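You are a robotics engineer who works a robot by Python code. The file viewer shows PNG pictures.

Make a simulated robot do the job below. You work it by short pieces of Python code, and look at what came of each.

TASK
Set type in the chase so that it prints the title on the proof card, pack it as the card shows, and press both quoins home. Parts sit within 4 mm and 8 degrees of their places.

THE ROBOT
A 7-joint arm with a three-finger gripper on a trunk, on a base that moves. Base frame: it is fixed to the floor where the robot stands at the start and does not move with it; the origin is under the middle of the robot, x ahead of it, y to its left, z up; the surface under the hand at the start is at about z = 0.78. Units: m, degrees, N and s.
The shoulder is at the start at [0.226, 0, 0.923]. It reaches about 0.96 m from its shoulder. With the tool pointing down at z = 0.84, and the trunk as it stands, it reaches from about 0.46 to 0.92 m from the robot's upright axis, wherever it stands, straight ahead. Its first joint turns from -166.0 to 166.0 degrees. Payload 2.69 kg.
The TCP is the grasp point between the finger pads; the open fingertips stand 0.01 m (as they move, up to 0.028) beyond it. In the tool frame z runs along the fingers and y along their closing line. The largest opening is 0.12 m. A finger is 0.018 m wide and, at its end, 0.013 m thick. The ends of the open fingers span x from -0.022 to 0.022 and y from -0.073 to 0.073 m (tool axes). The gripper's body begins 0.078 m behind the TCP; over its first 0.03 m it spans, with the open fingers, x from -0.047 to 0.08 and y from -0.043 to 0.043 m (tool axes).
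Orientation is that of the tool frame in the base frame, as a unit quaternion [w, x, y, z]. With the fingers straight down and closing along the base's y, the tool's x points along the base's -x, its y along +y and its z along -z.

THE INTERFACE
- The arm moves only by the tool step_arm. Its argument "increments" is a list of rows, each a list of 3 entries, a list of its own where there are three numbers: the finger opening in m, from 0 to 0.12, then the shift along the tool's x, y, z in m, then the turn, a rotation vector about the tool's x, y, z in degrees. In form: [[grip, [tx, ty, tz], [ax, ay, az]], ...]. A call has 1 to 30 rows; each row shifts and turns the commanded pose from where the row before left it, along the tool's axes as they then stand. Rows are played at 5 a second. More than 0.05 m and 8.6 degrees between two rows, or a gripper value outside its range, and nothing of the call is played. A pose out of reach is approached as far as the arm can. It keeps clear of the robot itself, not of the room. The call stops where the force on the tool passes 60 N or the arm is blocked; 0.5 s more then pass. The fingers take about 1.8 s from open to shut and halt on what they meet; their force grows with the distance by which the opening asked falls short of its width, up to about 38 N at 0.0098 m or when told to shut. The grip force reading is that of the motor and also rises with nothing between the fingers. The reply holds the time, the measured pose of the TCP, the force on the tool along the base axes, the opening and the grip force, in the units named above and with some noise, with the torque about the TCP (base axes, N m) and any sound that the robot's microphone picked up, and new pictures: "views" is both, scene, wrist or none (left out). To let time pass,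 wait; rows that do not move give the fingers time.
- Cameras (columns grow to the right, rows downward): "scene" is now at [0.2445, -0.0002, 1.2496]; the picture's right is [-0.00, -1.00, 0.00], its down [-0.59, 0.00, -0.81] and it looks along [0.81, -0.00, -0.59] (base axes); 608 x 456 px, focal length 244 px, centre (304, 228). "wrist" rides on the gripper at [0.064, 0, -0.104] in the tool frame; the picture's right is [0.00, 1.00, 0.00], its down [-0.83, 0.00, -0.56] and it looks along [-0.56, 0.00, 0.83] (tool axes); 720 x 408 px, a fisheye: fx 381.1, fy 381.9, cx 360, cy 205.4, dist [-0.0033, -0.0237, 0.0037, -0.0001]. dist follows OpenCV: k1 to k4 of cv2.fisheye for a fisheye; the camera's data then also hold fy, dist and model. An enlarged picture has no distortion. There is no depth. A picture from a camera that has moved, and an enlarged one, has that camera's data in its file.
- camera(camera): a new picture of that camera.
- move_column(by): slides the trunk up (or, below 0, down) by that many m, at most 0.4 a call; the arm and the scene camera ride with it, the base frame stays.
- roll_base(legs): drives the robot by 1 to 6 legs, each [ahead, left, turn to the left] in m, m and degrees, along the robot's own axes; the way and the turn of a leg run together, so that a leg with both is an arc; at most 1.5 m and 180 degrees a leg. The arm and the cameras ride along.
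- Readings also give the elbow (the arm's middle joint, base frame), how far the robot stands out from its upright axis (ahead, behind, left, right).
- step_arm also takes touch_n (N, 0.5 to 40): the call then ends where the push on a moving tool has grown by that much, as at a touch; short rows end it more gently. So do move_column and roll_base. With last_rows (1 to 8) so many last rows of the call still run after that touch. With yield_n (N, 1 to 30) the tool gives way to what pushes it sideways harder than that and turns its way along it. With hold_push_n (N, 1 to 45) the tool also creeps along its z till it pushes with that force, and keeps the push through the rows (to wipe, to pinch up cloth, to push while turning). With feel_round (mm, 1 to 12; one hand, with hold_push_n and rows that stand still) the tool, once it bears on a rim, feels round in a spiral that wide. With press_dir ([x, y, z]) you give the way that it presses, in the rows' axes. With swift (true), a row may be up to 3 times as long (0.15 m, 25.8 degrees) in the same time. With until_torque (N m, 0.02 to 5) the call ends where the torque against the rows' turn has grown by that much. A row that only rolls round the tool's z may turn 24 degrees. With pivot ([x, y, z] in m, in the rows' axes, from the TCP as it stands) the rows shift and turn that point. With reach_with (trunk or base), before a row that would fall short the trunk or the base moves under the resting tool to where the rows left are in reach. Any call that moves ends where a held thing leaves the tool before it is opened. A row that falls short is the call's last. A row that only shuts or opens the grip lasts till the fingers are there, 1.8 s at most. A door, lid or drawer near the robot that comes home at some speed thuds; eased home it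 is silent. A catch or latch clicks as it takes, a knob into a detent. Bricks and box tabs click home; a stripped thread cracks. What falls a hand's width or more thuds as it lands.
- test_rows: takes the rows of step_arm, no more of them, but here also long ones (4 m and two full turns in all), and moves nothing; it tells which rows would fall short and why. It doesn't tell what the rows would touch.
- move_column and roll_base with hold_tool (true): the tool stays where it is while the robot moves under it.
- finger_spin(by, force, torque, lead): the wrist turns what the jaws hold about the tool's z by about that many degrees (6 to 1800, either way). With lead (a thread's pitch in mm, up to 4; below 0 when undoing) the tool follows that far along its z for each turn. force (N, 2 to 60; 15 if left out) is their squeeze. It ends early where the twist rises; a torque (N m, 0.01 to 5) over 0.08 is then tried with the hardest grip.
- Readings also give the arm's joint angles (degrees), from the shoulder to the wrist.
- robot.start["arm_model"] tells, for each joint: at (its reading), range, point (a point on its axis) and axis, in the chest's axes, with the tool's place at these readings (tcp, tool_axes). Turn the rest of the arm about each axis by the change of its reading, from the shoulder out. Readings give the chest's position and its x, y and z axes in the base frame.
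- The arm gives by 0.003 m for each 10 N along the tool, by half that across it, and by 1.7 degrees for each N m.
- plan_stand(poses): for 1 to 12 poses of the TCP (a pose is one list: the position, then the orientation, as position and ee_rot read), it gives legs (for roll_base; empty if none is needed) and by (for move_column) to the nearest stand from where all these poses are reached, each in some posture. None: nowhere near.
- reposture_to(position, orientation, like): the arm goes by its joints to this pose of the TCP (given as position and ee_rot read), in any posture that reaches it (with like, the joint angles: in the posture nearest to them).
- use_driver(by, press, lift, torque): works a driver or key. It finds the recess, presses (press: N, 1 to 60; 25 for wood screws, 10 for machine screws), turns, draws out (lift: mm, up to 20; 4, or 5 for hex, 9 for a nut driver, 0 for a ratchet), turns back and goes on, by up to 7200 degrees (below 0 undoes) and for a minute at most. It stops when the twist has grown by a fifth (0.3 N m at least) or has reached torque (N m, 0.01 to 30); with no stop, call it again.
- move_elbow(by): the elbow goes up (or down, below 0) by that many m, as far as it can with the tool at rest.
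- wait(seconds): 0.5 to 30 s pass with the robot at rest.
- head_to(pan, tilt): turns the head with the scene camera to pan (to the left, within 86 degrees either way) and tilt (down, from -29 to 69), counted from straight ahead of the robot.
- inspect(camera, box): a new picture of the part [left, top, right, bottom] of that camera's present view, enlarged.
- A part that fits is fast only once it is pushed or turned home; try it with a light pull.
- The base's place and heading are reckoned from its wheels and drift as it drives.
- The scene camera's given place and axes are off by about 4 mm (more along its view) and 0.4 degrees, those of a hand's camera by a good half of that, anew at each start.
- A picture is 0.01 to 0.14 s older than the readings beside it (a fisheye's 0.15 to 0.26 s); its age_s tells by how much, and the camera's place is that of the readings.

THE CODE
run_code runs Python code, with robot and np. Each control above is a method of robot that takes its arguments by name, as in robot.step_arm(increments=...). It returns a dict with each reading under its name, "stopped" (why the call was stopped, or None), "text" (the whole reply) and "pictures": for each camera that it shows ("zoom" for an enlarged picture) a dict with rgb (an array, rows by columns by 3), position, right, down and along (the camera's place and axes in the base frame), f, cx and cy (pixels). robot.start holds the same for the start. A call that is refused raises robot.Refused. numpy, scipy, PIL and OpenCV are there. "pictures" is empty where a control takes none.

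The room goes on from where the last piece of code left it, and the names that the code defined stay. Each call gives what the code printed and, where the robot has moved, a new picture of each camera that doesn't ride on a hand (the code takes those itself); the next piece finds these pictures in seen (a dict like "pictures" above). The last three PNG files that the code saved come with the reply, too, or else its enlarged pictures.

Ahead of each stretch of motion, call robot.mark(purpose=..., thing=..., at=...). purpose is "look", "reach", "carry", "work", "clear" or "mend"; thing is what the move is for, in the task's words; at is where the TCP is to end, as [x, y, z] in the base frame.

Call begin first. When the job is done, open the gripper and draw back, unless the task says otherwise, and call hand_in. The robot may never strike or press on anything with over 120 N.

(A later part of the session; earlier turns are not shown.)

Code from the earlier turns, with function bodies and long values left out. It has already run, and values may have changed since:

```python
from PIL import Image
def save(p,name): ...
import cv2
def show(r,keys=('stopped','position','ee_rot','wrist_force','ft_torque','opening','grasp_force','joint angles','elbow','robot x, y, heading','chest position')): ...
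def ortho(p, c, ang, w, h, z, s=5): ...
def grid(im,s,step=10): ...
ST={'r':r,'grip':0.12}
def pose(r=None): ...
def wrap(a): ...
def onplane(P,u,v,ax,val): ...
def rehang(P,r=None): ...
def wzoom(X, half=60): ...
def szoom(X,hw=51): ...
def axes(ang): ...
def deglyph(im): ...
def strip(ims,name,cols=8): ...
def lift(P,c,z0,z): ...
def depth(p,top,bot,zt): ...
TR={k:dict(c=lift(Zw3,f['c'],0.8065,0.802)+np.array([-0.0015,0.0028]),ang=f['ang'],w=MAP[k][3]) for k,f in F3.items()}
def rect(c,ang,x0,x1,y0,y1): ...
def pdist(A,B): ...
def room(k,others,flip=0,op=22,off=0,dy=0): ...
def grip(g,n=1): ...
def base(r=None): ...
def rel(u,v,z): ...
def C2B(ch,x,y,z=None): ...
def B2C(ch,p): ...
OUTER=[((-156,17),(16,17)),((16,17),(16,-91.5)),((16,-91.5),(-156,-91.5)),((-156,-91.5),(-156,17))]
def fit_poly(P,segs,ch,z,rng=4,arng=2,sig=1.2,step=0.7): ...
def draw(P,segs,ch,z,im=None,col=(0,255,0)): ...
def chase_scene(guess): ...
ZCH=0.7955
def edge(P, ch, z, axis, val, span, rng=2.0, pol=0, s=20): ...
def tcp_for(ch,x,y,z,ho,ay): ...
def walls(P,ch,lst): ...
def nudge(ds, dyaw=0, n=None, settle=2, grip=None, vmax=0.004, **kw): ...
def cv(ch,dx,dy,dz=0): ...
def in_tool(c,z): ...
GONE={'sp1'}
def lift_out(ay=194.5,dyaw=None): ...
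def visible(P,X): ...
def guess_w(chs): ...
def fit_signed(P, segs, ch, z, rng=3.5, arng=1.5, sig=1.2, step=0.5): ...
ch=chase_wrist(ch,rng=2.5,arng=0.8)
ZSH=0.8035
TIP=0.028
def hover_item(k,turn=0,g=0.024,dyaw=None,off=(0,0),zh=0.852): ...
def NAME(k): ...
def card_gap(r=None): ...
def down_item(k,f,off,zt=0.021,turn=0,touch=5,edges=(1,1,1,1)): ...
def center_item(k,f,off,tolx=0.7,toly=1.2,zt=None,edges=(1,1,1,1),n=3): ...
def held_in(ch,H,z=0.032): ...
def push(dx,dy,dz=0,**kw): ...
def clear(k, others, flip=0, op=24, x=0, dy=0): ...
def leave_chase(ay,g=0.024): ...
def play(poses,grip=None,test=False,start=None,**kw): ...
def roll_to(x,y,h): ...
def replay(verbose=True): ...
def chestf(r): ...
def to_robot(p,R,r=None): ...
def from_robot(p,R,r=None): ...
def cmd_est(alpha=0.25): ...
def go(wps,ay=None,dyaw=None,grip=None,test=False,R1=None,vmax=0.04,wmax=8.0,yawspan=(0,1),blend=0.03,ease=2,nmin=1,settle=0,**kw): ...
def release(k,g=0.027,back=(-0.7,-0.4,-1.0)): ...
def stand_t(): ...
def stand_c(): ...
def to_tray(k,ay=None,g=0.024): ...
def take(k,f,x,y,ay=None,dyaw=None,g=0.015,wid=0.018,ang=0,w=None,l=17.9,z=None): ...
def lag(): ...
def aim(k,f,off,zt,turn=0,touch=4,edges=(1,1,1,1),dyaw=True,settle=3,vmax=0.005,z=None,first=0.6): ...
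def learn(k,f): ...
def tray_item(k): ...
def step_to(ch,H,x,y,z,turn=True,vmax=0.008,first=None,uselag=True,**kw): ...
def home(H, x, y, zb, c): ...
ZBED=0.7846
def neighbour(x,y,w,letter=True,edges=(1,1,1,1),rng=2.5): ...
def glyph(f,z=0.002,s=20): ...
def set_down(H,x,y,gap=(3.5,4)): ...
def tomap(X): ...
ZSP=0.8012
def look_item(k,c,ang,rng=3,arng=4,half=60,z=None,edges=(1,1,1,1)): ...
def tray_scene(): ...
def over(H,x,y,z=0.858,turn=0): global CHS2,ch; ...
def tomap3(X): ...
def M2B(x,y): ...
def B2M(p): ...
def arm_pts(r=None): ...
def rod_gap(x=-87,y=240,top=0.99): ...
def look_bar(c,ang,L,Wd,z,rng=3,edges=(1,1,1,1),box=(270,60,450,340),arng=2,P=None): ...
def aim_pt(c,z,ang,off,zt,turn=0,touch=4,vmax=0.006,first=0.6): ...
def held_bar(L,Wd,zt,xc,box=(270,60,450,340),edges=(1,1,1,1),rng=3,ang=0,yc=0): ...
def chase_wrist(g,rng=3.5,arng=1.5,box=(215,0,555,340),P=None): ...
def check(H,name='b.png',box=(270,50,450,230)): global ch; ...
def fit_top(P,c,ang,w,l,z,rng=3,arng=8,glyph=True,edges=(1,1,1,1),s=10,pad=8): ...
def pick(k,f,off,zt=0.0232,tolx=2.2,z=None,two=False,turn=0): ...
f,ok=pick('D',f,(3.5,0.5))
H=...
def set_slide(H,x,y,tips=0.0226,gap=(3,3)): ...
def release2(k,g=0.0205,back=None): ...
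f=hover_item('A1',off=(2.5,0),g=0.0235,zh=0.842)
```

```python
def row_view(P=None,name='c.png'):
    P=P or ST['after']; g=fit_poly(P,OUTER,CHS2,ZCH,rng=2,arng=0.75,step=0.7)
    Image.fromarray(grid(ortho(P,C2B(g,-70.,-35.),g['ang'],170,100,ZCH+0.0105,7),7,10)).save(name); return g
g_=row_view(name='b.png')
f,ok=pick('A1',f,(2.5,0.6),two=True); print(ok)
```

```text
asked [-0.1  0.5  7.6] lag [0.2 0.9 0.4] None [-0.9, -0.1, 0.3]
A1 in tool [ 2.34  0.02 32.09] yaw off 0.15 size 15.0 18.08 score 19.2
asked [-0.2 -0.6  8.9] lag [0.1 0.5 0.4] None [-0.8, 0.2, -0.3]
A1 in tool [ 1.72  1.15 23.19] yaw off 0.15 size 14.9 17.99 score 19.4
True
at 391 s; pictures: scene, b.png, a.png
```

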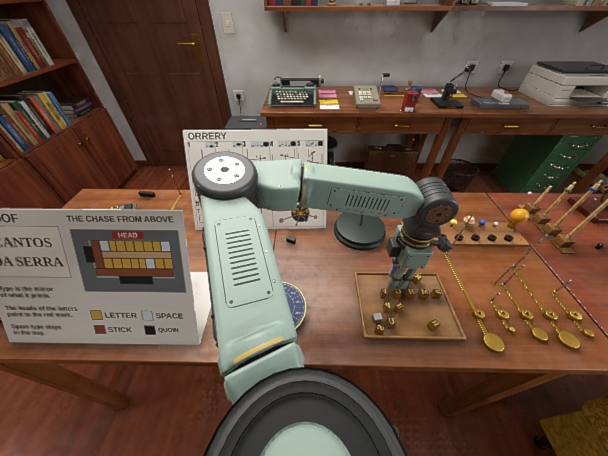

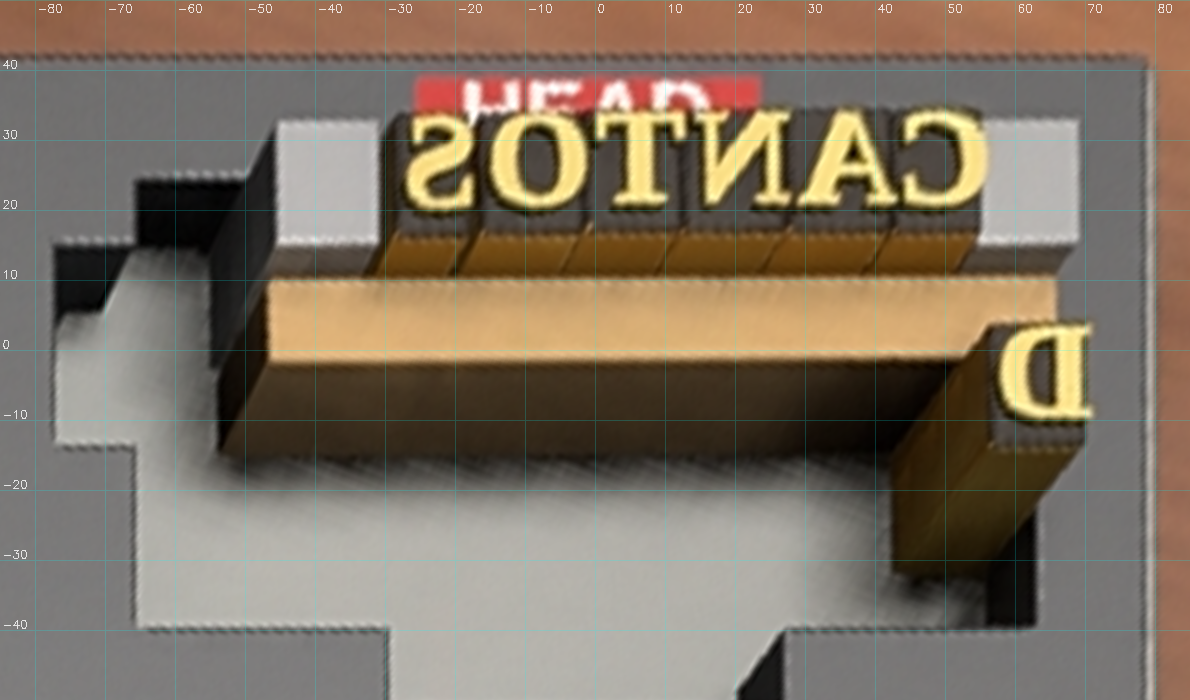

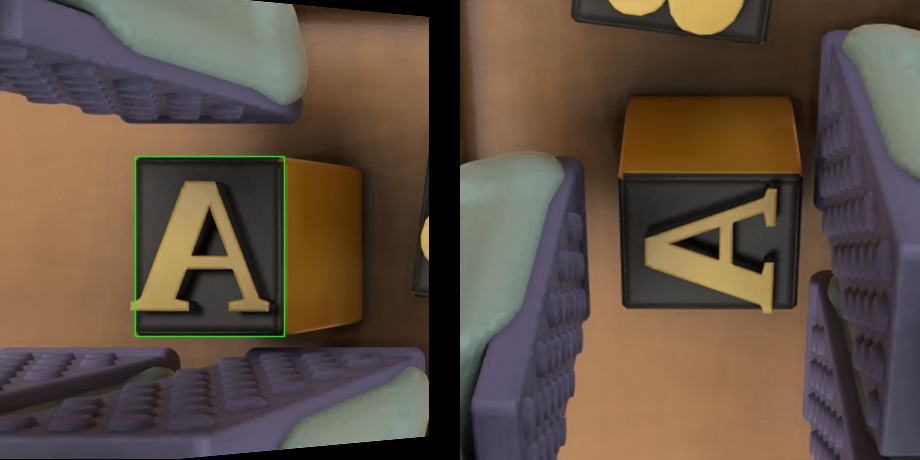

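```python
def set_slide(H,x,y,tips=0.0222,gap=(3,3)):
    zz=ZBED+TIP+tips
    step_to(ch,H,x-gap[0],y-gap[1],zz+0.0,touch_n=3); c,a=check(H,'c.png')
    if c[0]<x+0.3 and c[1]<y+0.5 and not ST['r']['stopped']:
        now=pose()[0][2]-ch['dz']; home(H,x-0.35,y-0.3,now+0.6*(zz-now),c); c,a=check(H,'a.png')
    return c
def carry_set(k,f,x,y,nbx,nbw,nbl=True,**kw):
    global H
    H=take(k,f,x,y,**kw)
    if not(H and H.get('ok')): return
    if abs(H['dang'])<1.2: H['dang']=0.0
    if k[:2]=='sp': H['h']=0.0187
    c,a=over(H,x-4,y-3.5,z=0.856)
    if c is None: return
    nb=neighbour(nbx,y,nbw,letter=nbl,edges=(0,1,1,1) if False else (1,1,1,1)); strip([nb['im']],'b.png')
    if -2.6<nb['xy'][0]-nbx<1.2 and -2.5<nb['xy'][1]-y<1: return set_slide(H,x,y,gap=(3+max(0,nbx-nb['xy'][0]),3))
c=carry_set('A1',f,-21.5,-39,-7,14)
```

```text
wrist_force: [-0.7, -0.4, 0.2] | opening: 0.0182 | grasp_force: 11.9
stopped: None | position: [0.6498, -0.8247, 1.1152] | opening: 0.0182 | grasp_force: 11.5 | joint angles: [-36.4, 121.1, 70.3, 89.3, 57.3, 107.3, 6.2]
held A1 at [ 1.69 -0.07] turned 0.58 size 14.87 18.1 score 17.4 zt 23.2
stopped: None | opening: 0.0182 | robot x, y, heading: [0.1792, 0.2446, -12.5]
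scene chase [ 0.9993 -0.1221] 9.86 4.26
stopped: None | position: [0.9501, -0.1007, 0.8536] | wrist_force: [-0.1, 0.1, -0.3] | joint angles: [-19.4, 99.8, 94.4, 70.7, 79.0, 89.3, 17.0]
chase [ 0.9963 -0.1188] 9.95 moved [ 0.08 -0.84 -0.11] dz -0.4 score 3.98 83
held centre in the chase [-24.23 -42.52] turned -0.13 tilt [-0.34  0.13] z 0.8536
neighbour at [ -7.3  -39.46] turned 0.6 size 13.91 17.85
lag [0.2 0.6 1.8] stopped None | force right, head, up [-0.7  0.1  0. ]
chase [ 0.997 -0.118] 9.94 moved [-0.64  0.74  0.01] dz -0.4 score 4.09 81
held centre in the chase [-26.62 -42.49] turned -0.13 tilt [-0.34  0.13] z 0.8337
   bottom over bed 5.7 tips over bed 21.5
force right, head, up [-1.6 -1.  -1.8]
chase [ 0.996  -0.1197] 10.02 moved [ 1.63 -1.42  0.06] dz -0.4 score 3.71 82
held centre in the chase [-21.98 -38.73] turned -0.2 tilt [-0.35  0.3 ] z 0.8346
   bottom over bed 6.6 tips over bed 22.4
at 407 s; pictures: scene, b.png, c.png, a.png
```

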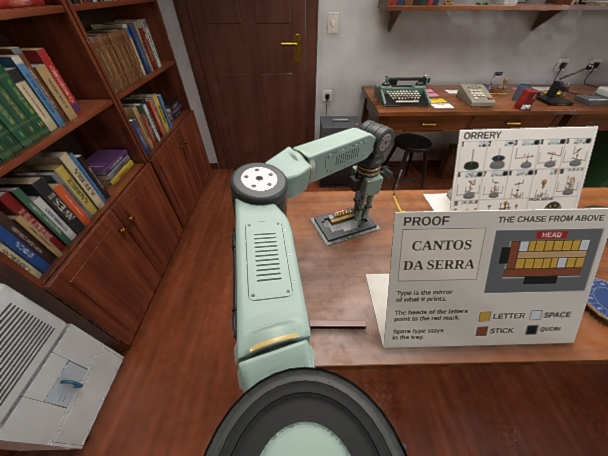

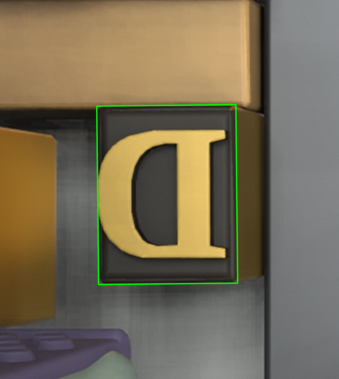

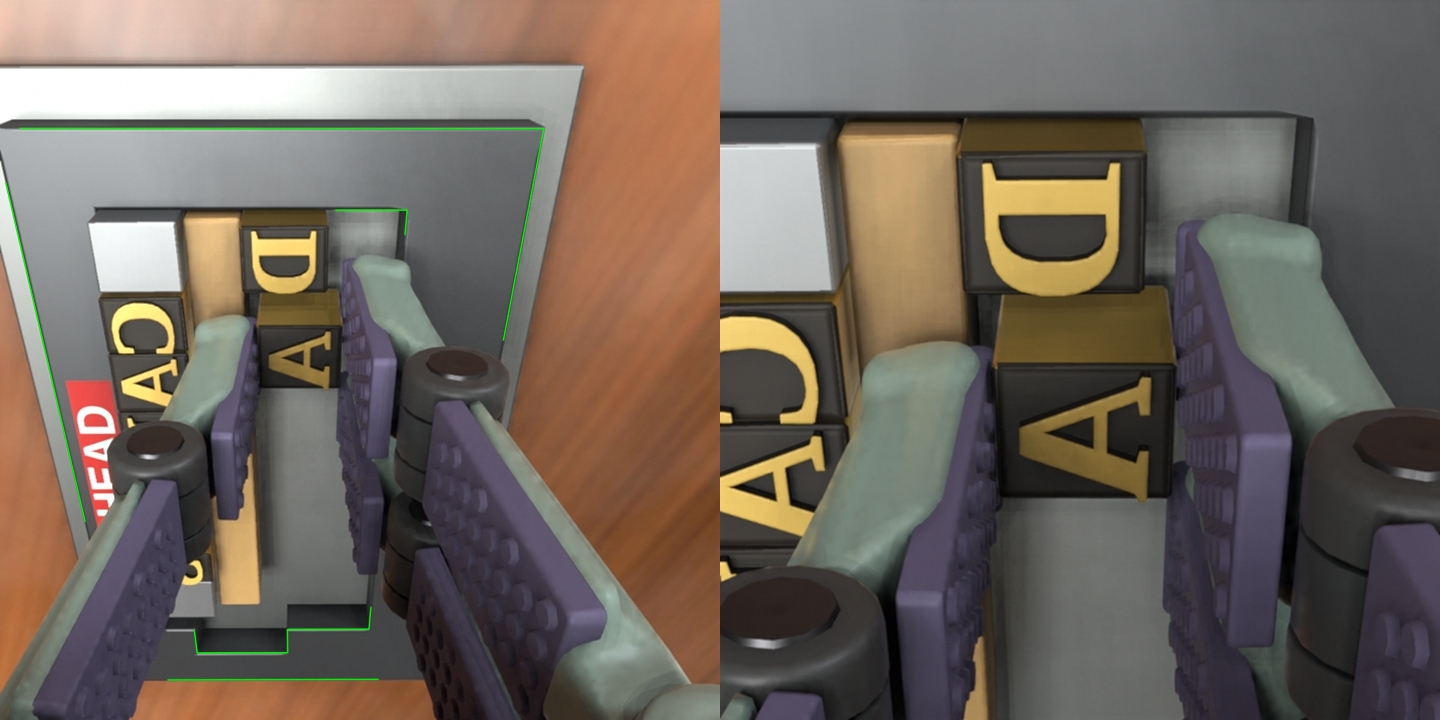

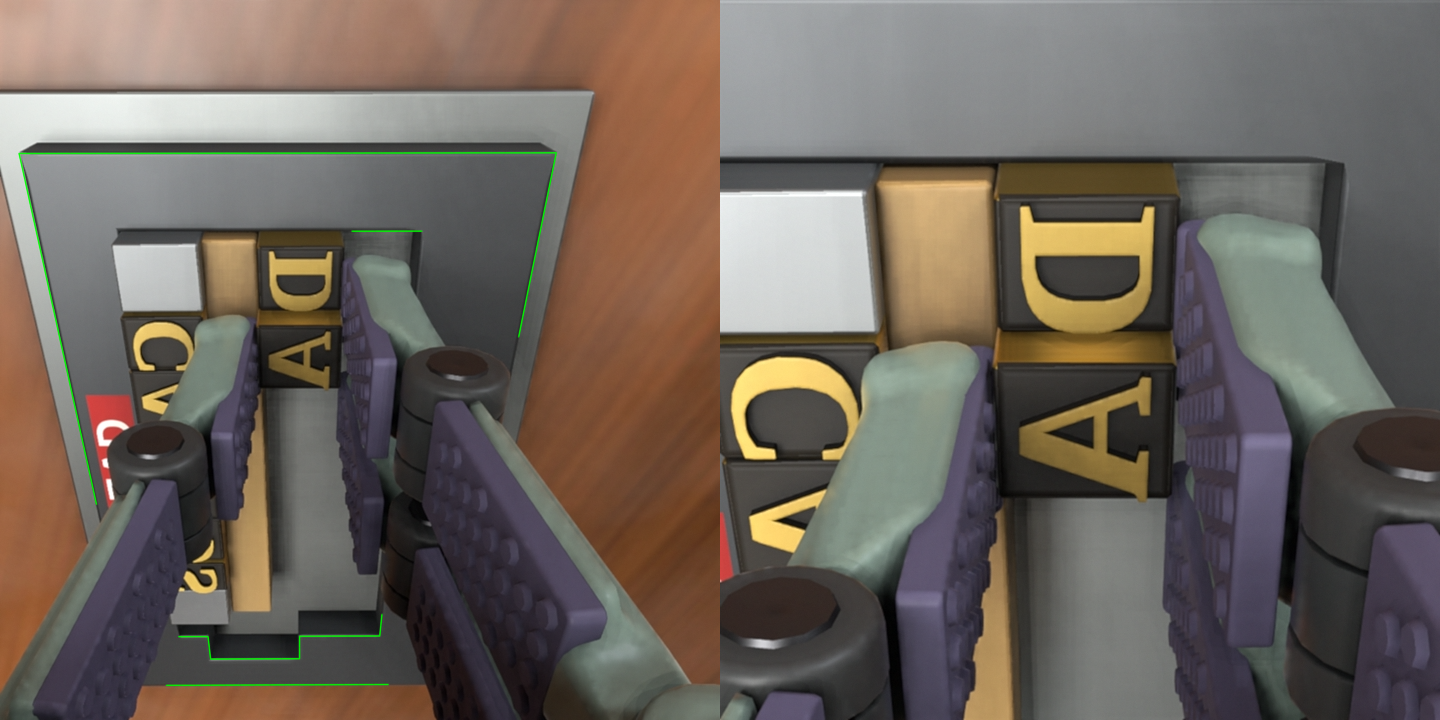

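```python
def best_grip(k,others,flips=(0,),xs=np.arange(-7,7.1,1),turns=(0,),ops=(22,),across=False,top=4):
    t=TR[k]; out=[]; me=rect(t['c'],t['ang'],-t['w']/2,t['w']/2,-9,9)
    for fl in flips:
        for tu in turns:
            for op in ops:
                for x in xs:
                    for dy in np.arange(-2,2.1,0.5):
                        a=t['ang']+fl+tu; h=op/2
                        fs=[rect(t['c'],a,-9-x,9-x,h+dy,h+13+dy),rect(t['c'],a,4-x,22-x,-h-13+dy,-h+dy),rect(t['c'],a,-22-x,-4-x,-h-13+dy,-h+dy)]
                        c=clear(k,others,fl+tu,op,x,dy); own=min(pdist(f_,me) for f_ in fs); m=min(own,c[0][0] if c else 9)
                        out.append((round(float(m),1),dict(flip=fl,turn=tu,op=op,x=float(x),dy=float(dy)),c[:2]))
    out.sort(key=lambda o:-o[0]); 
    for o in out[:top]: print('  ',k,*o)
left=[j for j in TR if j not in GONE]
best_grip('sp3',left,flips=(0,180),turns=(0,),ops=(21,22,24),top=3); best_grip('sp3',left,flips=(0,180),turns=(-10,-5,5,10),ops=(23,25),top=2); best_grip('sp3',left,flips=(90,-90),ops=(18,20),xs=np.arange(-9,9.1,1),top=2)
left.remove('sp3'); best_grip('S2',left,ops=(24,),top=2)
left.remove('S2'); best_grip('E',left,flips=(0,180),ops=(20,21,22),top=3); best_grip('E',left,flips=(90,-90),ops=(16,18),xs=np.arange(-9,9.1,1),top=3); best_grip('E',left,turns=(-15,-10,-5,5,10,15),ops=(23,25),top=2)
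left.remove('E'); best_grip('R1',left,flips=(0,180),ops=(20,21,22),top=3); best_grip('R1',left,flips=(0,),ops=(20,21,22),top=2); best_grip('R1',left,flips=(90,-90),ops=(18,20),xs=np.arange(-9,9.1,1),top=3)
left.remove('R1'); best_grip('A2',left,flips=(0,180),ops=(20,21,22),top=3); best_grip('A2',left,flips=(90,-90),ops=(18,20),xs=np.arange(-9,9.1,1),top=3)
```

```text
sp3 1.1 {'flip': 0, 'turn': 0, 'op': 21, 'x': 4.0, 'dy': 0.0} [(1.1, 'thumb', 'P'), (1.1, 'thumb', 'U')]
   sp3 1.1 {'flip': 0, 'turn': 0, 'op': 22, 'x': 4.0, 'dy': -0.5} [(1.1, 'thumb', 'P'), (1.1, 'thumb', 'U')]
   sp3 1.1 {'flip': 0, 'turn': 0, 'op': 24, 'x': 4.0, 'dy': -1.5} [(1.1, 'thumb', 'P'), (1.1, 'thumb', 'U')]
   sp3 1.3 {'flip': 0, 'turn': 10, 'op': 25, 'x': 6.0, 'dy': -1.0} [(1.3, 'thumb', 'P'), (1.6, 'A', 'S2')]
   sp3 1.3 {'flip': 0, 'turn': 10, 'op': 25, 'x': 7.0, 'dy': -1.0} [(1.3, 'thumb', 'P'), (2.2, 'A', 'S2')]
   sp3 0.3 {'flip': 90, 'turn': 0, 'op': 18, 'x': 7.0, 'dy': 1.0} [(0.3, 'A', 'S2'), (0.4, 'B', 'S2')]
   sp3 0.3 {'flip': 90, 'turn': 0, 'op': 20, 'x': 7.0, 'dy': 2.0} [(0.3, 'A', 'S2'), (0.4, 'B', 'S2')]
   S2 3.0 {'flip': 0, 'turn': 0, 'op': 24, 'x': -7.0, 'dy': 0.0} [(12.2, 'thumb', 'U'), (25.4, 'B', 'U')]
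   S2 3.0 {'flip': 0, 'turn': 0, 'op': 24, 'x': -6.0, 'dy': 0.0} [(11.2, 'thumb', 'U'), (25.0, 'B', 'U')]
   E 1.8 {'flip': 0, 'turn': 0, 'op': 22, 'x': 7.0, 'dy': 0.0} [(1.8, 'thumb', 'P'), (5.6, 'A', 'G')]
   E 1.5 {'flip': 0, 'turn': 0, 'op': 21, 'x': 7.0, 'dy': 0.0} [(1.8, 'thumb', 'P'), (5.8, 'A', 'G')]
   E 1.5 {'flip': 0, 'turn': 0, 'op': 22, 'x': 7.0, 'dy': -0.5} [(1.8, 'thumb', 'P'), (5.4, 'A', 'G')]
   E 2.5 {'flip': -90, 'turn': 0, 'op': 18, 'x': -7.0, 'dy': 0.0} [(2.5, 'thumb', 'G'), (11.4, 'thumb', 'P')]
   E 2.5 {'flip': -90, 'turn': 0, 'op': 18, 'x': -6.0, 'dy': 0.0} [(2.9, 'thumb', 'G'), (10.4, 'thumb', 'P')]
   E 2.5 {'flip': -90, 'turn': 0, 'op': 18, 'x': -5.0, 'dy': 0.0} [(3.3, 'thumb', 'G'), (9.4, 'thumb', 'P')]
   E 3.0 {'flip': 0, 'turn': 5, 'op': 25, 'x': 7.0, 'dy': 0.0} [(3.6, 'A', 'G'), (3.8, 'thumb', 'P')]
   E 2.7 {'flip': 0, 'turn': 5, 'op': 25, 'x': 6.0, 'dy': 0.0} [(2.7, 'A', 'G'), (2.8, 'thumb', 'P')]
   R1 2.0 {'flip': 180, 'turn': 0, 'op': 22, 'x': 5.0, 'dy': 0.0} [(2.2, 'thumb', 'B'), (10.9, 'thumb', 'M')]
   R1 2.0 {'flip': 180, 'turn': 0, 'op': 22, 'x': 6.0, 'dy': 0.0} [(2.8, 'thumb', 'B'), (9.9, 'thumb', 'M')]
   R1 2.0 {'flip': 180, 'turn': 0, 'op': 22, 'x': 7.0, 'dy': 0.0} [(3.5, 'thumb', 'B'), (8.9, 'thumb', 'M')]
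   R1 -2.9 {'flip': 0, 'turn': 0, 'op': 20, 'x': -7.0, 'dy': 2.0} [(-2.9, 'B', 'B'), (-0.7, 'A', 'M')]
   R1 -3.2 {'flip': 0, 'turn': 0, 'op': 20, 'x': -7.0, 'dy': 1.5} [(-3.2, 'B', 'B'), (-1.0, 'A', 'M')]
   R1 2.5 {'flip': 90, 'turn': 0, 'op': 20, 'x': -9.0, 'dy': 0.0} [(8.8, 'B', 'M'), (17.6, 'thumb', 'B')]
   R1 2.5 {'flip': 90, 'turn': 0, 'op': 20, 'x': -8.0, 'dy': 0.0} [(8.2, 'B', 'M'), (16.6, 'thumb', 'B')]
   R1 2.5 {'flip': 90, 'turn': 0, 'op': 20, 'x': -7.0, 'dy': 0.0} [(7.6, 'B', 'M'), (15.6, 'thumb', 'B')]
   A2 0.1 {'flip': 0, 'turn': 0, 'op': 20, 'x': -7.0, 'dy': -0.5} [(0.1, 'thumb', 'M'), (32.9, 'B', 'M')]
   A2 0.1 {'flip': 0, 'turn': 0, 'op': 20, 'x': -6.0, 'dy': -0.5} [(0.1, 'thumb', 'M'), (32.9, 'B', 'M')]
   A2 0.1 {'flip': 0, 'turn': 0, 'op': 21, 'x': -7.0, 'dy': -1.0} [(0.1, 'thumb', 'M'), (33.9, 'B', 'M')]
   A2 2.5 {'flip': 90, 'turn': 0, 'op': 20, 'x': -9.0, 'dy': 0.0} [(2.9, 'A', 'M'), (4.4, 'thumb', 'M')]
   A2 2.5 {'flip': 90, 'turn': 0, 'op': 20, 'x': -8.0, 'dy': 0.0} [(2.9, 'A', 'M'), (5.4, 'thumb', 'M')]
   A2 2.5 {'flip': 90, 'turn': 0, 'op': 20, 'x': -7.0, 'dy': 0.0} [(2.9, 'A', 'M'), (6.4, 'thumb', 'M')]
at 407 s; pictures: none, as the robot has not moved
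```

```python
release2('A1',back=(-0.3,-0.3,-1.0))
to_tray('sp3',g=0.0205); f=hover_item('sp3',off=(4,-0.5),g=0.0235,zh=0.841); learn('sp3',f)
Wx=rehang(robot.inspect(camera='wrist',box=[250,40,470,260])['pictures']['zoom']); save(Wx,'b.png')
```

```text
wrist_force: [-1.5, -0.2, 1.8] | opening: 0.0205
stopped: None | position: [0.7938, -0.0352, 1.1157] | joint angles: [-33.0, 113.7, 63.0, 90.9, 63.7, 113.9, 100.1]
stopped: None | robot x, y, heading: [-0.0022, -0.6002, -11.9]
tray match 0.71 shift [-76.5716 -15.2384] turn -5.0
stopped: None | position: [0.4727, -0.8246, 0.8422] | wrist_force: [0.1, 0.0, -0.7] | opening: 0.0234 | joint angles: [-47.7, 98.7, 83.4, 139.8, 79.2, 87.6, 77.9]
sp3 in tool [ 4.03 -2.29 41.  ] yaw off -0.64 size 14.49 17.49 score 15.6
map error [ 1.7 -0.8]
at 421 s; pictures: scene, c.png, a.png, b.png
```

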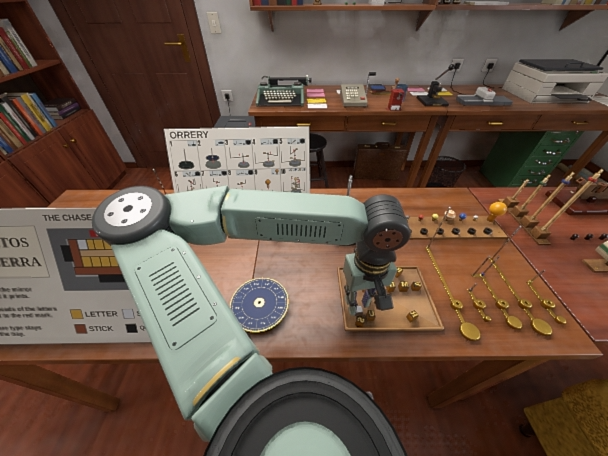

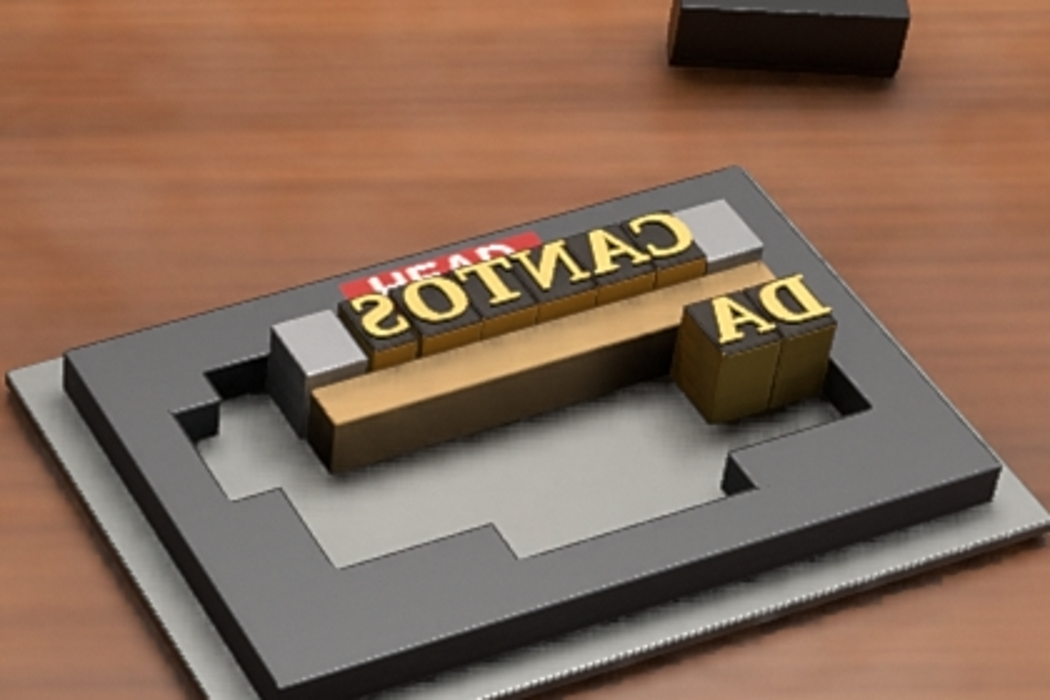

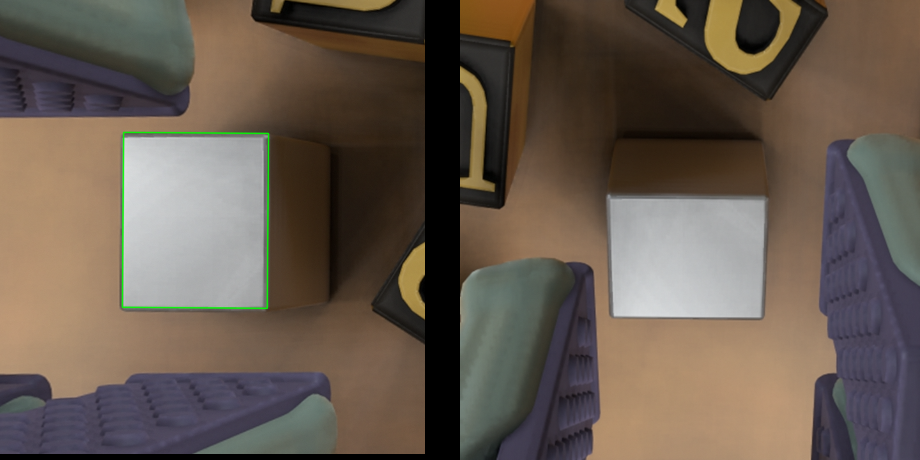

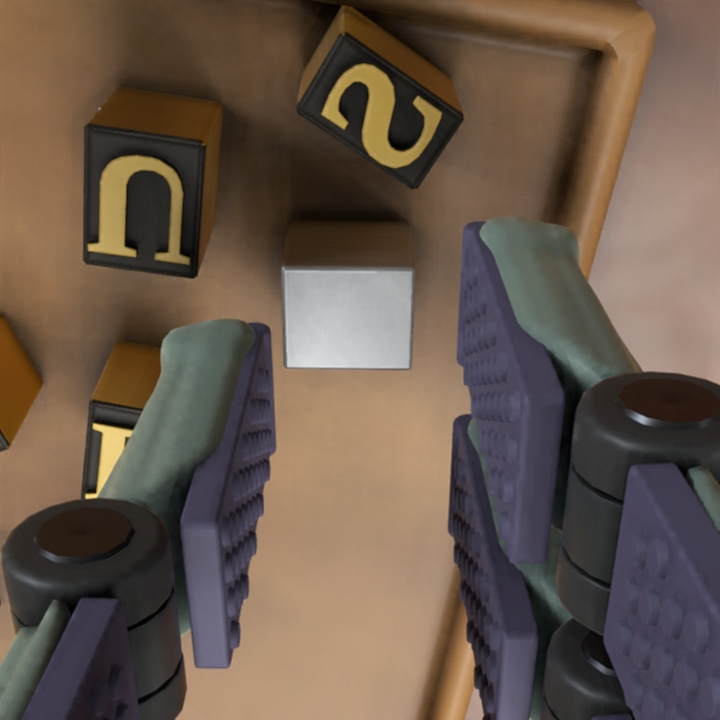

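```python
def footprint(f,off,op,turn=0,name='a.png',P=None):
    P=P or rehang(robot.inspect(camera='wrist',box=[250,20,470,240])['pictures']['zoom']); a=f['ang']+turn; s=10
    im=grid(ortho(P,f['c'],a,70,70,ZSH,s),s,5); x,dy=off; h=op/2
    for x0,x1,y0,y1 in ((-9-x,9-x,h+dy,h+13+dy),(4-x,22-x,-h-13+dy,-h+dy),(-22-x,-4-x,-h-13+dy,-h+dy)):
        cv2.rectangle(im,(int(350+x0*s),int(350-y1*s)),(int(350+x1*s),int(350-y0*s)),(255,0,0),1)
    Image.fromarray(im).save(name)
footprint(f,(4.3,-1.0),23.4,P=Wx)
```

```text
at 421 s; pictures: a.png
```

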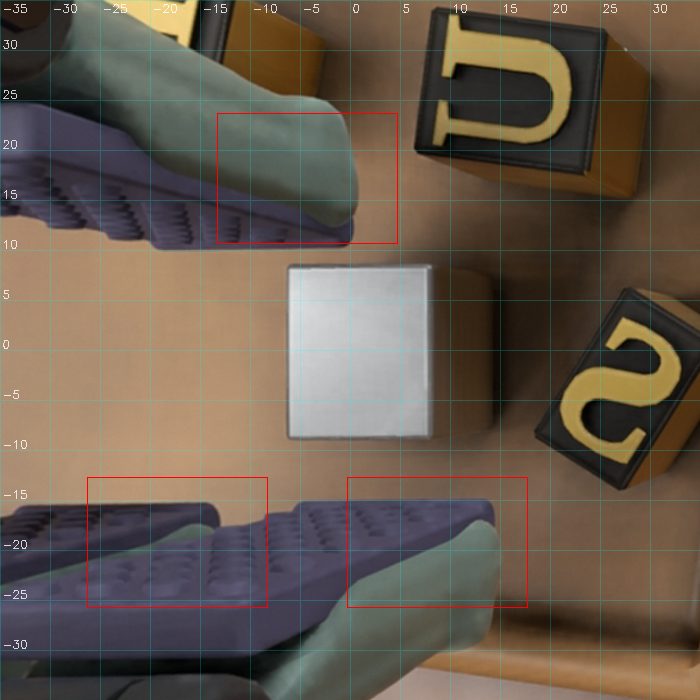

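```python
import inspect as _i
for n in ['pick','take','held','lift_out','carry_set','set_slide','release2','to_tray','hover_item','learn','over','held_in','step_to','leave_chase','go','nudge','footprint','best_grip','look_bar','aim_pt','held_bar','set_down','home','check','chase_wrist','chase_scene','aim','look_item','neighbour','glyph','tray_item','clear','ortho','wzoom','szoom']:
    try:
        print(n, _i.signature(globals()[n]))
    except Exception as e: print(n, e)
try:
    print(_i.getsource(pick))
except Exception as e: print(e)
print(f)
print(pose())
print(TR)
print(GONE)
```

```text
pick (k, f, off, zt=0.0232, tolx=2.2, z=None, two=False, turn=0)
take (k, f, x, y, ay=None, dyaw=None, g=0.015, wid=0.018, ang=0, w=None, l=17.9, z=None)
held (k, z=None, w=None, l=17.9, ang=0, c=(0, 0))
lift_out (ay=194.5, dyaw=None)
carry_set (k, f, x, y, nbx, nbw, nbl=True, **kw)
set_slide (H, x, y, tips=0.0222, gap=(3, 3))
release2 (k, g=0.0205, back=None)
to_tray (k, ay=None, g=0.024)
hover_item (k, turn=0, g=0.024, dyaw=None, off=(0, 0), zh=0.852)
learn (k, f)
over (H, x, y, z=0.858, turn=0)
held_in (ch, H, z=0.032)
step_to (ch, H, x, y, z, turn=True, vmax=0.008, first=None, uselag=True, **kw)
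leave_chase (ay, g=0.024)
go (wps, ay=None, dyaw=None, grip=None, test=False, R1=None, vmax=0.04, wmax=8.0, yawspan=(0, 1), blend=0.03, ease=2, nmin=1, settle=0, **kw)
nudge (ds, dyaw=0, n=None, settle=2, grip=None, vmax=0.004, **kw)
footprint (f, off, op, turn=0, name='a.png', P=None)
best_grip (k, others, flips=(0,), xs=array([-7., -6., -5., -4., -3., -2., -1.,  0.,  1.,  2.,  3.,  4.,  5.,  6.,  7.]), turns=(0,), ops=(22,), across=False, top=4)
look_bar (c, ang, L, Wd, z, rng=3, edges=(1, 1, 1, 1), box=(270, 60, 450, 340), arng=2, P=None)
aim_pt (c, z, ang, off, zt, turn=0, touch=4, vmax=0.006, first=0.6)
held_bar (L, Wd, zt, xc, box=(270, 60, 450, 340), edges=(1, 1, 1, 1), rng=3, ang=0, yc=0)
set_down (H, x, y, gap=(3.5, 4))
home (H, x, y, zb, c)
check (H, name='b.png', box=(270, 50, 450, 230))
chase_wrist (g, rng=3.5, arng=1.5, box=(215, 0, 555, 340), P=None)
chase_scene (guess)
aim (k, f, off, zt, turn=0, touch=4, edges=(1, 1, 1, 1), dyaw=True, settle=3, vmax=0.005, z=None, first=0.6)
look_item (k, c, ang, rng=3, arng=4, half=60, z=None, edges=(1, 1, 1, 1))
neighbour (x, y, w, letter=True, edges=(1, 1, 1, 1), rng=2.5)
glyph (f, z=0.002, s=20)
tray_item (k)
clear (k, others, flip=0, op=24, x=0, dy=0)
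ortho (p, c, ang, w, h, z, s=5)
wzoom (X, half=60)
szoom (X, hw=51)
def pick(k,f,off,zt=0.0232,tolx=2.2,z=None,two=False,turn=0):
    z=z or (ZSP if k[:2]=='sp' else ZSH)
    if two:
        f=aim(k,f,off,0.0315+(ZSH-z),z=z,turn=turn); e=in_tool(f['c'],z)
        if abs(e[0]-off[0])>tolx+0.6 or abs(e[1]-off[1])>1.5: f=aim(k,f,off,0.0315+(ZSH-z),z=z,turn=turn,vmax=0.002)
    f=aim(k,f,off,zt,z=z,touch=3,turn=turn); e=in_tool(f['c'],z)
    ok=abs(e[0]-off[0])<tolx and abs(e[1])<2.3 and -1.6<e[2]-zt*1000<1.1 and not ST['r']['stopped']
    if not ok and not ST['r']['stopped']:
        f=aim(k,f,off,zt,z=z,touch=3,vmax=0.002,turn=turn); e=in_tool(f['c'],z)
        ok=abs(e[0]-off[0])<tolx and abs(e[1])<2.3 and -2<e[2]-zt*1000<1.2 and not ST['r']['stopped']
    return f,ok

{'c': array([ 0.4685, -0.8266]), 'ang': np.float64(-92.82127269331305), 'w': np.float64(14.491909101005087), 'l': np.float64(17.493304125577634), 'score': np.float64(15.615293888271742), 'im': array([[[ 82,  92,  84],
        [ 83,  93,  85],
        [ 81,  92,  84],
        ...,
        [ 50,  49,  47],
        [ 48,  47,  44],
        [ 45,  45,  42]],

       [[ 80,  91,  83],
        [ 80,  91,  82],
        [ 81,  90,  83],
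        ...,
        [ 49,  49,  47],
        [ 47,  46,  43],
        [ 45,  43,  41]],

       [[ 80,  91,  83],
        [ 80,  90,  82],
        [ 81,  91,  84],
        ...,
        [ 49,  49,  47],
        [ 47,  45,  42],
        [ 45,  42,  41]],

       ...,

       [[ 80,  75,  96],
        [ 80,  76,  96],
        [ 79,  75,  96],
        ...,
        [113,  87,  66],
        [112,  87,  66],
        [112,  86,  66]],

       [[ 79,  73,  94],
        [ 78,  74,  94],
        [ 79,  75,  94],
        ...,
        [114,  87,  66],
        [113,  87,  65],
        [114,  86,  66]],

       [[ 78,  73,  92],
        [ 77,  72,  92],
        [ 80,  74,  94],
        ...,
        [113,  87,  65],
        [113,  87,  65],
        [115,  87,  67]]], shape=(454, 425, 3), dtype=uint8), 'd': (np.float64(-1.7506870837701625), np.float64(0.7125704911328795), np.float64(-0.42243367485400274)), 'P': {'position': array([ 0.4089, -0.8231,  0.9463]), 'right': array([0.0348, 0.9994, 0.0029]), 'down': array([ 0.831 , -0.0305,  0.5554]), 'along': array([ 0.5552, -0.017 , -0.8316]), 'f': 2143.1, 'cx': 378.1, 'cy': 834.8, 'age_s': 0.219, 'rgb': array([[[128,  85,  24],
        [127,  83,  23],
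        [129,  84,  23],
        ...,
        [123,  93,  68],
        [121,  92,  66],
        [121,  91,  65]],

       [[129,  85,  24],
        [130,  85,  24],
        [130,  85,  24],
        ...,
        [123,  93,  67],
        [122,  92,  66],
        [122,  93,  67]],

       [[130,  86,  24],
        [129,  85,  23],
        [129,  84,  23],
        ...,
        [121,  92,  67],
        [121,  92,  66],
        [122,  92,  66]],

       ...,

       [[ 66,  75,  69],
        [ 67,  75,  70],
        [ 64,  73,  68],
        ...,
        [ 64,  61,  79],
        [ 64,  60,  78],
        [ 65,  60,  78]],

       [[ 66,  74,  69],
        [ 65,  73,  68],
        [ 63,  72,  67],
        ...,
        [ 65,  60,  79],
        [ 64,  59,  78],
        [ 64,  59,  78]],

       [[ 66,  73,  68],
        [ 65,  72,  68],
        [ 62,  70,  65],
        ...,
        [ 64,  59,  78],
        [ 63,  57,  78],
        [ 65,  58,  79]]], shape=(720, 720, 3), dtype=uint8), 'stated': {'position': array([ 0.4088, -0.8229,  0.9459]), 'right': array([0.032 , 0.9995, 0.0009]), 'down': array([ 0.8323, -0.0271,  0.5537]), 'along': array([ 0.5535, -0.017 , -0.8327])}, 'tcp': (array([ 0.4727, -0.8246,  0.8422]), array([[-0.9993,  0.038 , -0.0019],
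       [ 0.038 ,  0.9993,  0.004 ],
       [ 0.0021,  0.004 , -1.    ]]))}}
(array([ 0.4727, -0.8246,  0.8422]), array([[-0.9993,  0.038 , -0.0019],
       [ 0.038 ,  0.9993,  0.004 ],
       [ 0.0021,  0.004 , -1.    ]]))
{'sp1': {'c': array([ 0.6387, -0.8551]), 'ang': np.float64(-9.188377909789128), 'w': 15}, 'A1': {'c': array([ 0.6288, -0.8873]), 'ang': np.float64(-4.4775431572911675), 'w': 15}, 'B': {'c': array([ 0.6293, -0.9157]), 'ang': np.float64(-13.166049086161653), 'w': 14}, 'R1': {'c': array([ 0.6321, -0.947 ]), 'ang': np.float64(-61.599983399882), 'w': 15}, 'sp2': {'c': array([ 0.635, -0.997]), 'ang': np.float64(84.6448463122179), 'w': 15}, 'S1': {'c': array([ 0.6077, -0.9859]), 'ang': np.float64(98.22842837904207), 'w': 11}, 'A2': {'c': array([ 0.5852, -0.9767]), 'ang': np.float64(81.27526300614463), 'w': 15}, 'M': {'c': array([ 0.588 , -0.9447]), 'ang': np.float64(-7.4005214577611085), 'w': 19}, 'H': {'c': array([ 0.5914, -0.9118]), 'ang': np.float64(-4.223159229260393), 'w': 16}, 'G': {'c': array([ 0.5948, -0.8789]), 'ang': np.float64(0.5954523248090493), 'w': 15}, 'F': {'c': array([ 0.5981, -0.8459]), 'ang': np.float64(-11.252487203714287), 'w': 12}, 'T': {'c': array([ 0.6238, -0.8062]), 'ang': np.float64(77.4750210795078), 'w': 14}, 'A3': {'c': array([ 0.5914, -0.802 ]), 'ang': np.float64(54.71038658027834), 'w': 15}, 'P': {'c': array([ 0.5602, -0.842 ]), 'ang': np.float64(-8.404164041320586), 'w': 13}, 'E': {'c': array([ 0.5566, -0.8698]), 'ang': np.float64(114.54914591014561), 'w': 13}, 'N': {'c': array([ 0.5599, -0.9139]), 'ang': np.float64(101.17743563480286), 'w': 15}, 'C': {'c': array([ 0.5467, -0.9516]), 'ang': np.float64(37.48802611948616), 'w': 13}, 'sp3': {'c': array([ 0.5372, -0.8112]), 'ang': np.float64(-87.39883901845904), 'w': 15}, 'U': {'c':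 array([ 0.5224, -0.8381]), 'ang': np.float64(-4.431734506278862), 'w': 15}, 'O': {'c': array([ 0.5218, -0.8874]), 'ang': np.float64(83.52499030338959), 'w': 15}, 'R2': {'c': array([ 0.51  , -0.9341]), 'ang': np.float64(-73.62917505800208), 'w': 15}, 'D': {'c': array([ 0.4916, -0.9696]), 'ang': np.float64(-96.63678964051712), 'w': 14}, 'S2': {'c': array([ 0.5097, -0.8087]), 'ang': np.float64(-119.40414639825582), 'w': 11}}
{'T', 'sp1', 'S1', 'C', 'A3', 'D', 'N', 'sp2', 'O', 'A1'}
at 421 s; pictures: none, as the robot has not moved
```

```python
f,ok=pick('sp3',f,(4.3,-0.5),two=True); print(ok)
```

```text
asked [-0.3 -1.8  7.2] lag [ 0.9 -1.1  0.9] None [-1.0, -1.2, 0.1]
sp3 in tool [ 4.36  0.1  32.61] yaw off -0.18 size 14.0 16.9 score 18.3
asked [0.1 0.6 9.4] lag [ 1.  -0.3 -0.9] None [-0.2, -0.6, 0.3]
sp3 in tool [ 2.75  0.03 25.31] yaw off 0.24 size 14.31 17.34 score 18.3
asked [-1.5  0.5  2.1] lag [-0.6  0.7  1.6] None [-0.4, 0.3, -0.4]
sp3 in tool [ 4.62 -0.11 22.51] yaw off 0.24 size 14.1 17.59 score 17.9
True
at 425 s; pictures: scene, a.png
```

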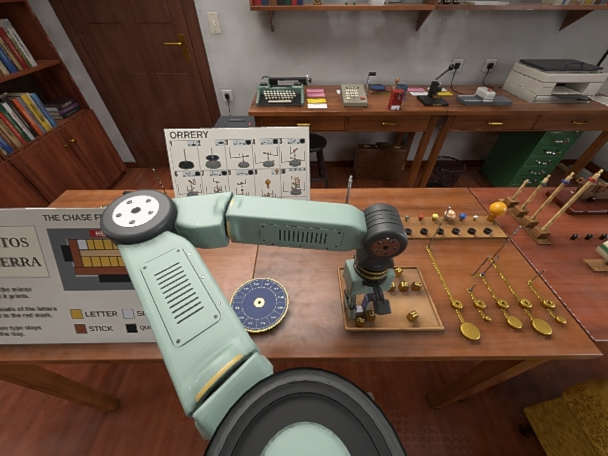

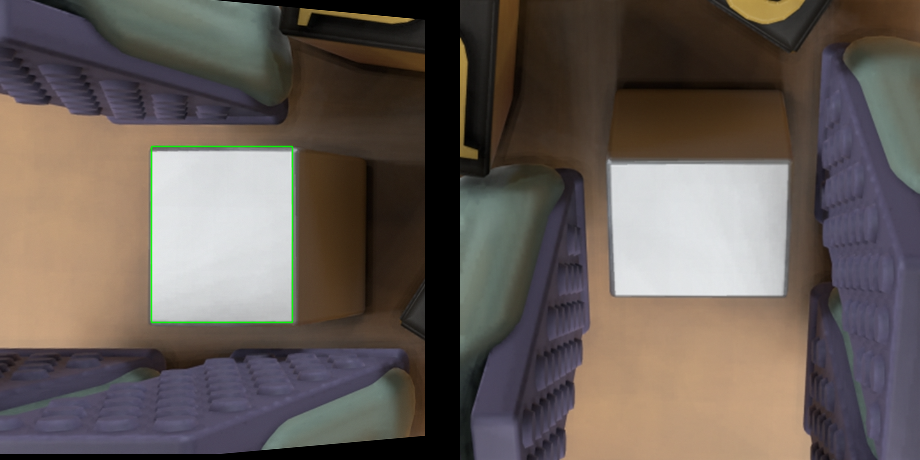

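```python
def carry_set(k,f,x,y,nbx,nbw,nbl=True,tips=0.0222,**kw):
    global H
    H=take(k,f,x,y,**kw)
    if not(H and H.get('ok')): return
    if abs(H['dang'])<1.2: H['dang']=0.0
    if k[:2]=='sp': H['h']=0.0187
    c,a=over(H,x-4,y-3.5,z=0.856)
    if c is None: return
    nb=neighbour(nbx,y,nbw,letter=nbl); strip([nb['im']],'b.png')
    if -2.6<nb['xy'][0]-nbx<1.2 and -2.5<nb['xy'][1]-y<1: return set_slide(H,x,y,tips=tips,gap=(3+max(0,nbx-nb['xy'][0]),3))
c=carry_set('sp3',f,-36.5,-39,-21.5,15,tips=0.0205,z=ZSP,w=14.6,l=17.7); print(c)
```

```text
wrist_force: [0.1, -0.6, -0.8] | opening: 0.0179 | grasp_force: 11.0
stopped: None | position: [0.6132, -0.8696, 1.1164] | opening: 0.0179 | grasp_force: 11.4 | joint angles: [-36.2, 119.1, 67.5, 90.8, 58.5, 108.8, 2.2]
held sp3 at [ 4.72 -0.2 ] turned 0.0 size 14.79 17.5 score 15.3 zt 22.5
stopped: None | opening: 0.0179 | robot x, y, heading: [0.1807, 0.2049, -13.5]
scene chase [ 0.9951 -0.1309] 9.31 4.39
stopped: None | position: [0.9424, -0.0905, 0.8561] | wrist_force: [-0.5, -0.2, -0.5] | joint angles: [-29.2, 98.1, 90.7, 79.5, 81.7, 90.7, 16.9]
chase [ 0.993 -0.129] 9.43 moved [ 0.11  0.42 -0.14] dz 1.6 score 4.02 62
held centre in the chase [-41.45 -43.42] turned -0.26 tilt [ 0.01 -0.16] z 0.8561
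neighbour at [-22.17 -38.95] turned 0.0 size 15.2 17.8
lag [ 1.2  0.8 -0.1] stopped None | force right, head, up [ 0.2 -0.2 -1.1]
chase [ 0.9928 -0.1281] 9.23 moved [-2.08  0.72  0.02] dz 1.2 score 3.81 61
held centre in the chase [-38.46 -43.35] turned -0.06 tilt [ 0.01 -0.16] z 0.8375
   bottom over bed 10.5 tips over bed 23.7
force right, head, up [-2.9  1.6 -0.4]
chase [ 0.9936 -0.1273] 9.43 moved [0.22 0.61 0.21] dz -0.4 score 3.85 73
held centre in the chase [-36.88 -38.99] turned -0.19 tilt [-0.16 -0.01] z 0.8332
   bottom over bed 7.8 tips over bed 21.0
[-36.8779 -38.9939]
at 442 s; pictures: scene, b.png, c.png, a.png
```

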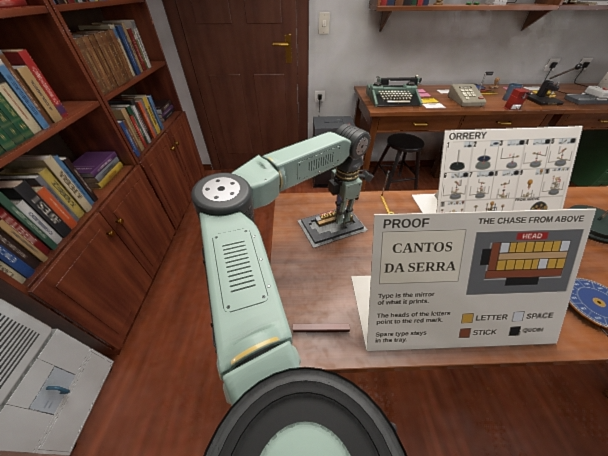

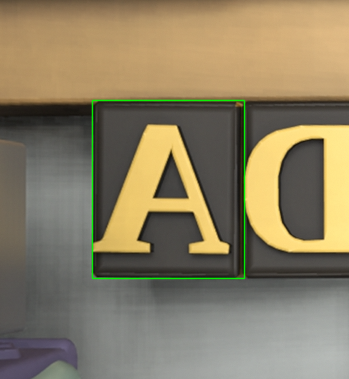

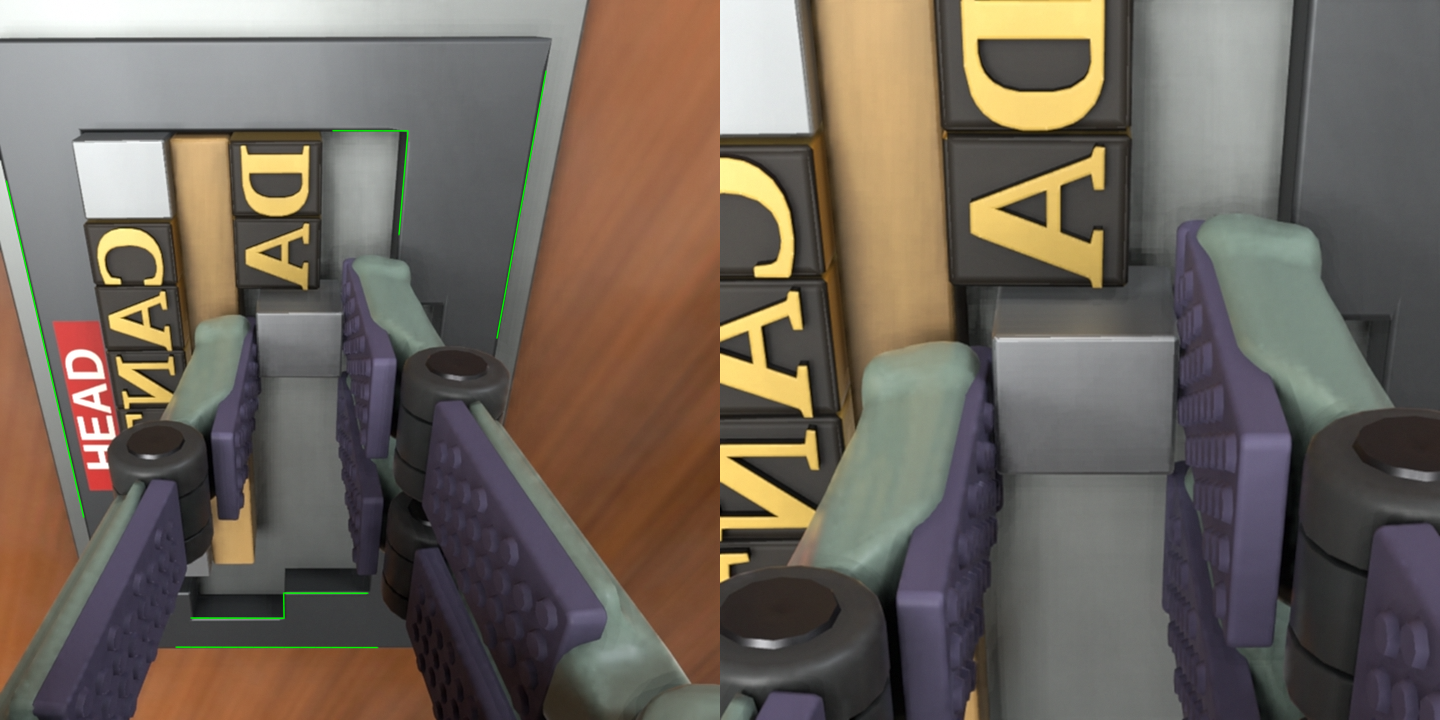

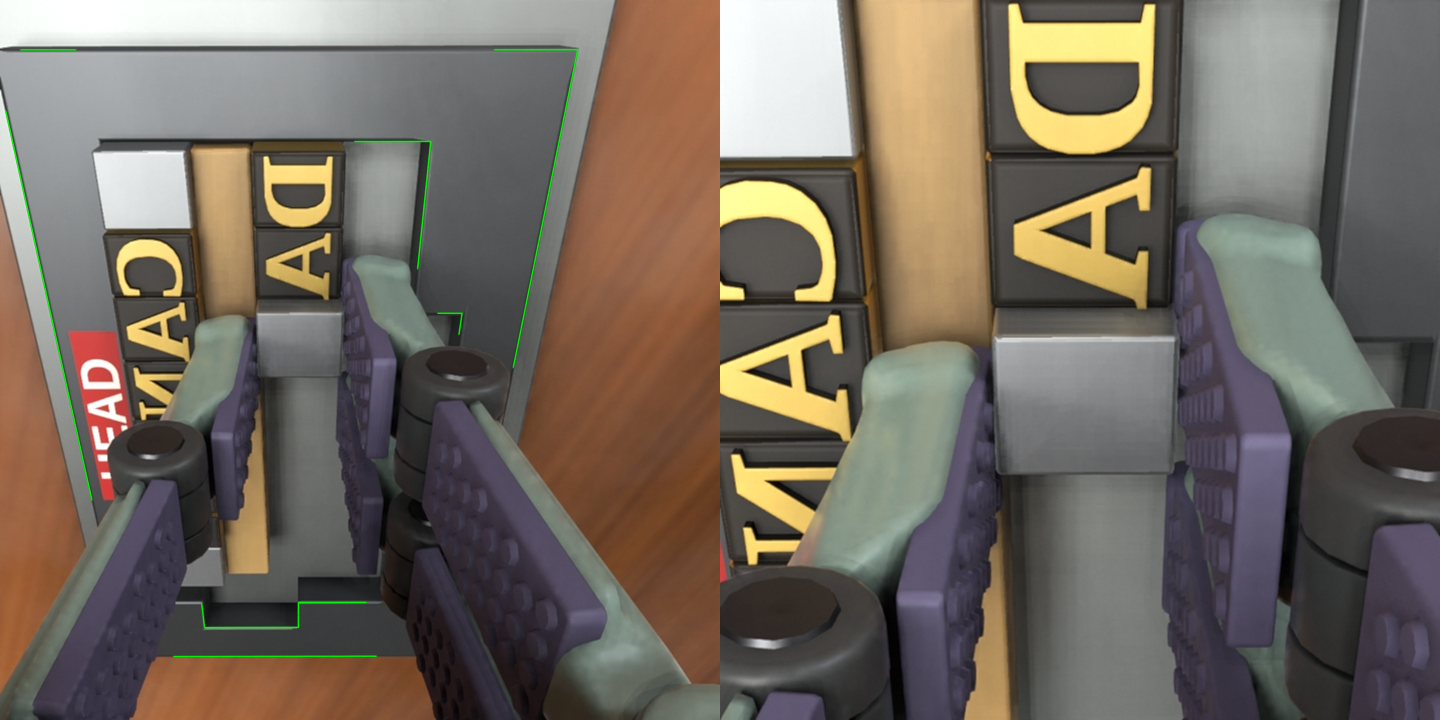

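```python
release2('sp3',back=(-0.7,-0.3,-1.8))
Z=rehang(robot.inspect(camera='wrist',box=[270,50,450,230])['pictures']['zoom']); save(Z,'a.png')
```

```text
wrist_force: [-1.8, 0.5, 0.1] | opening: 0.0204
at 443 s; pictures: scene, a.png
```

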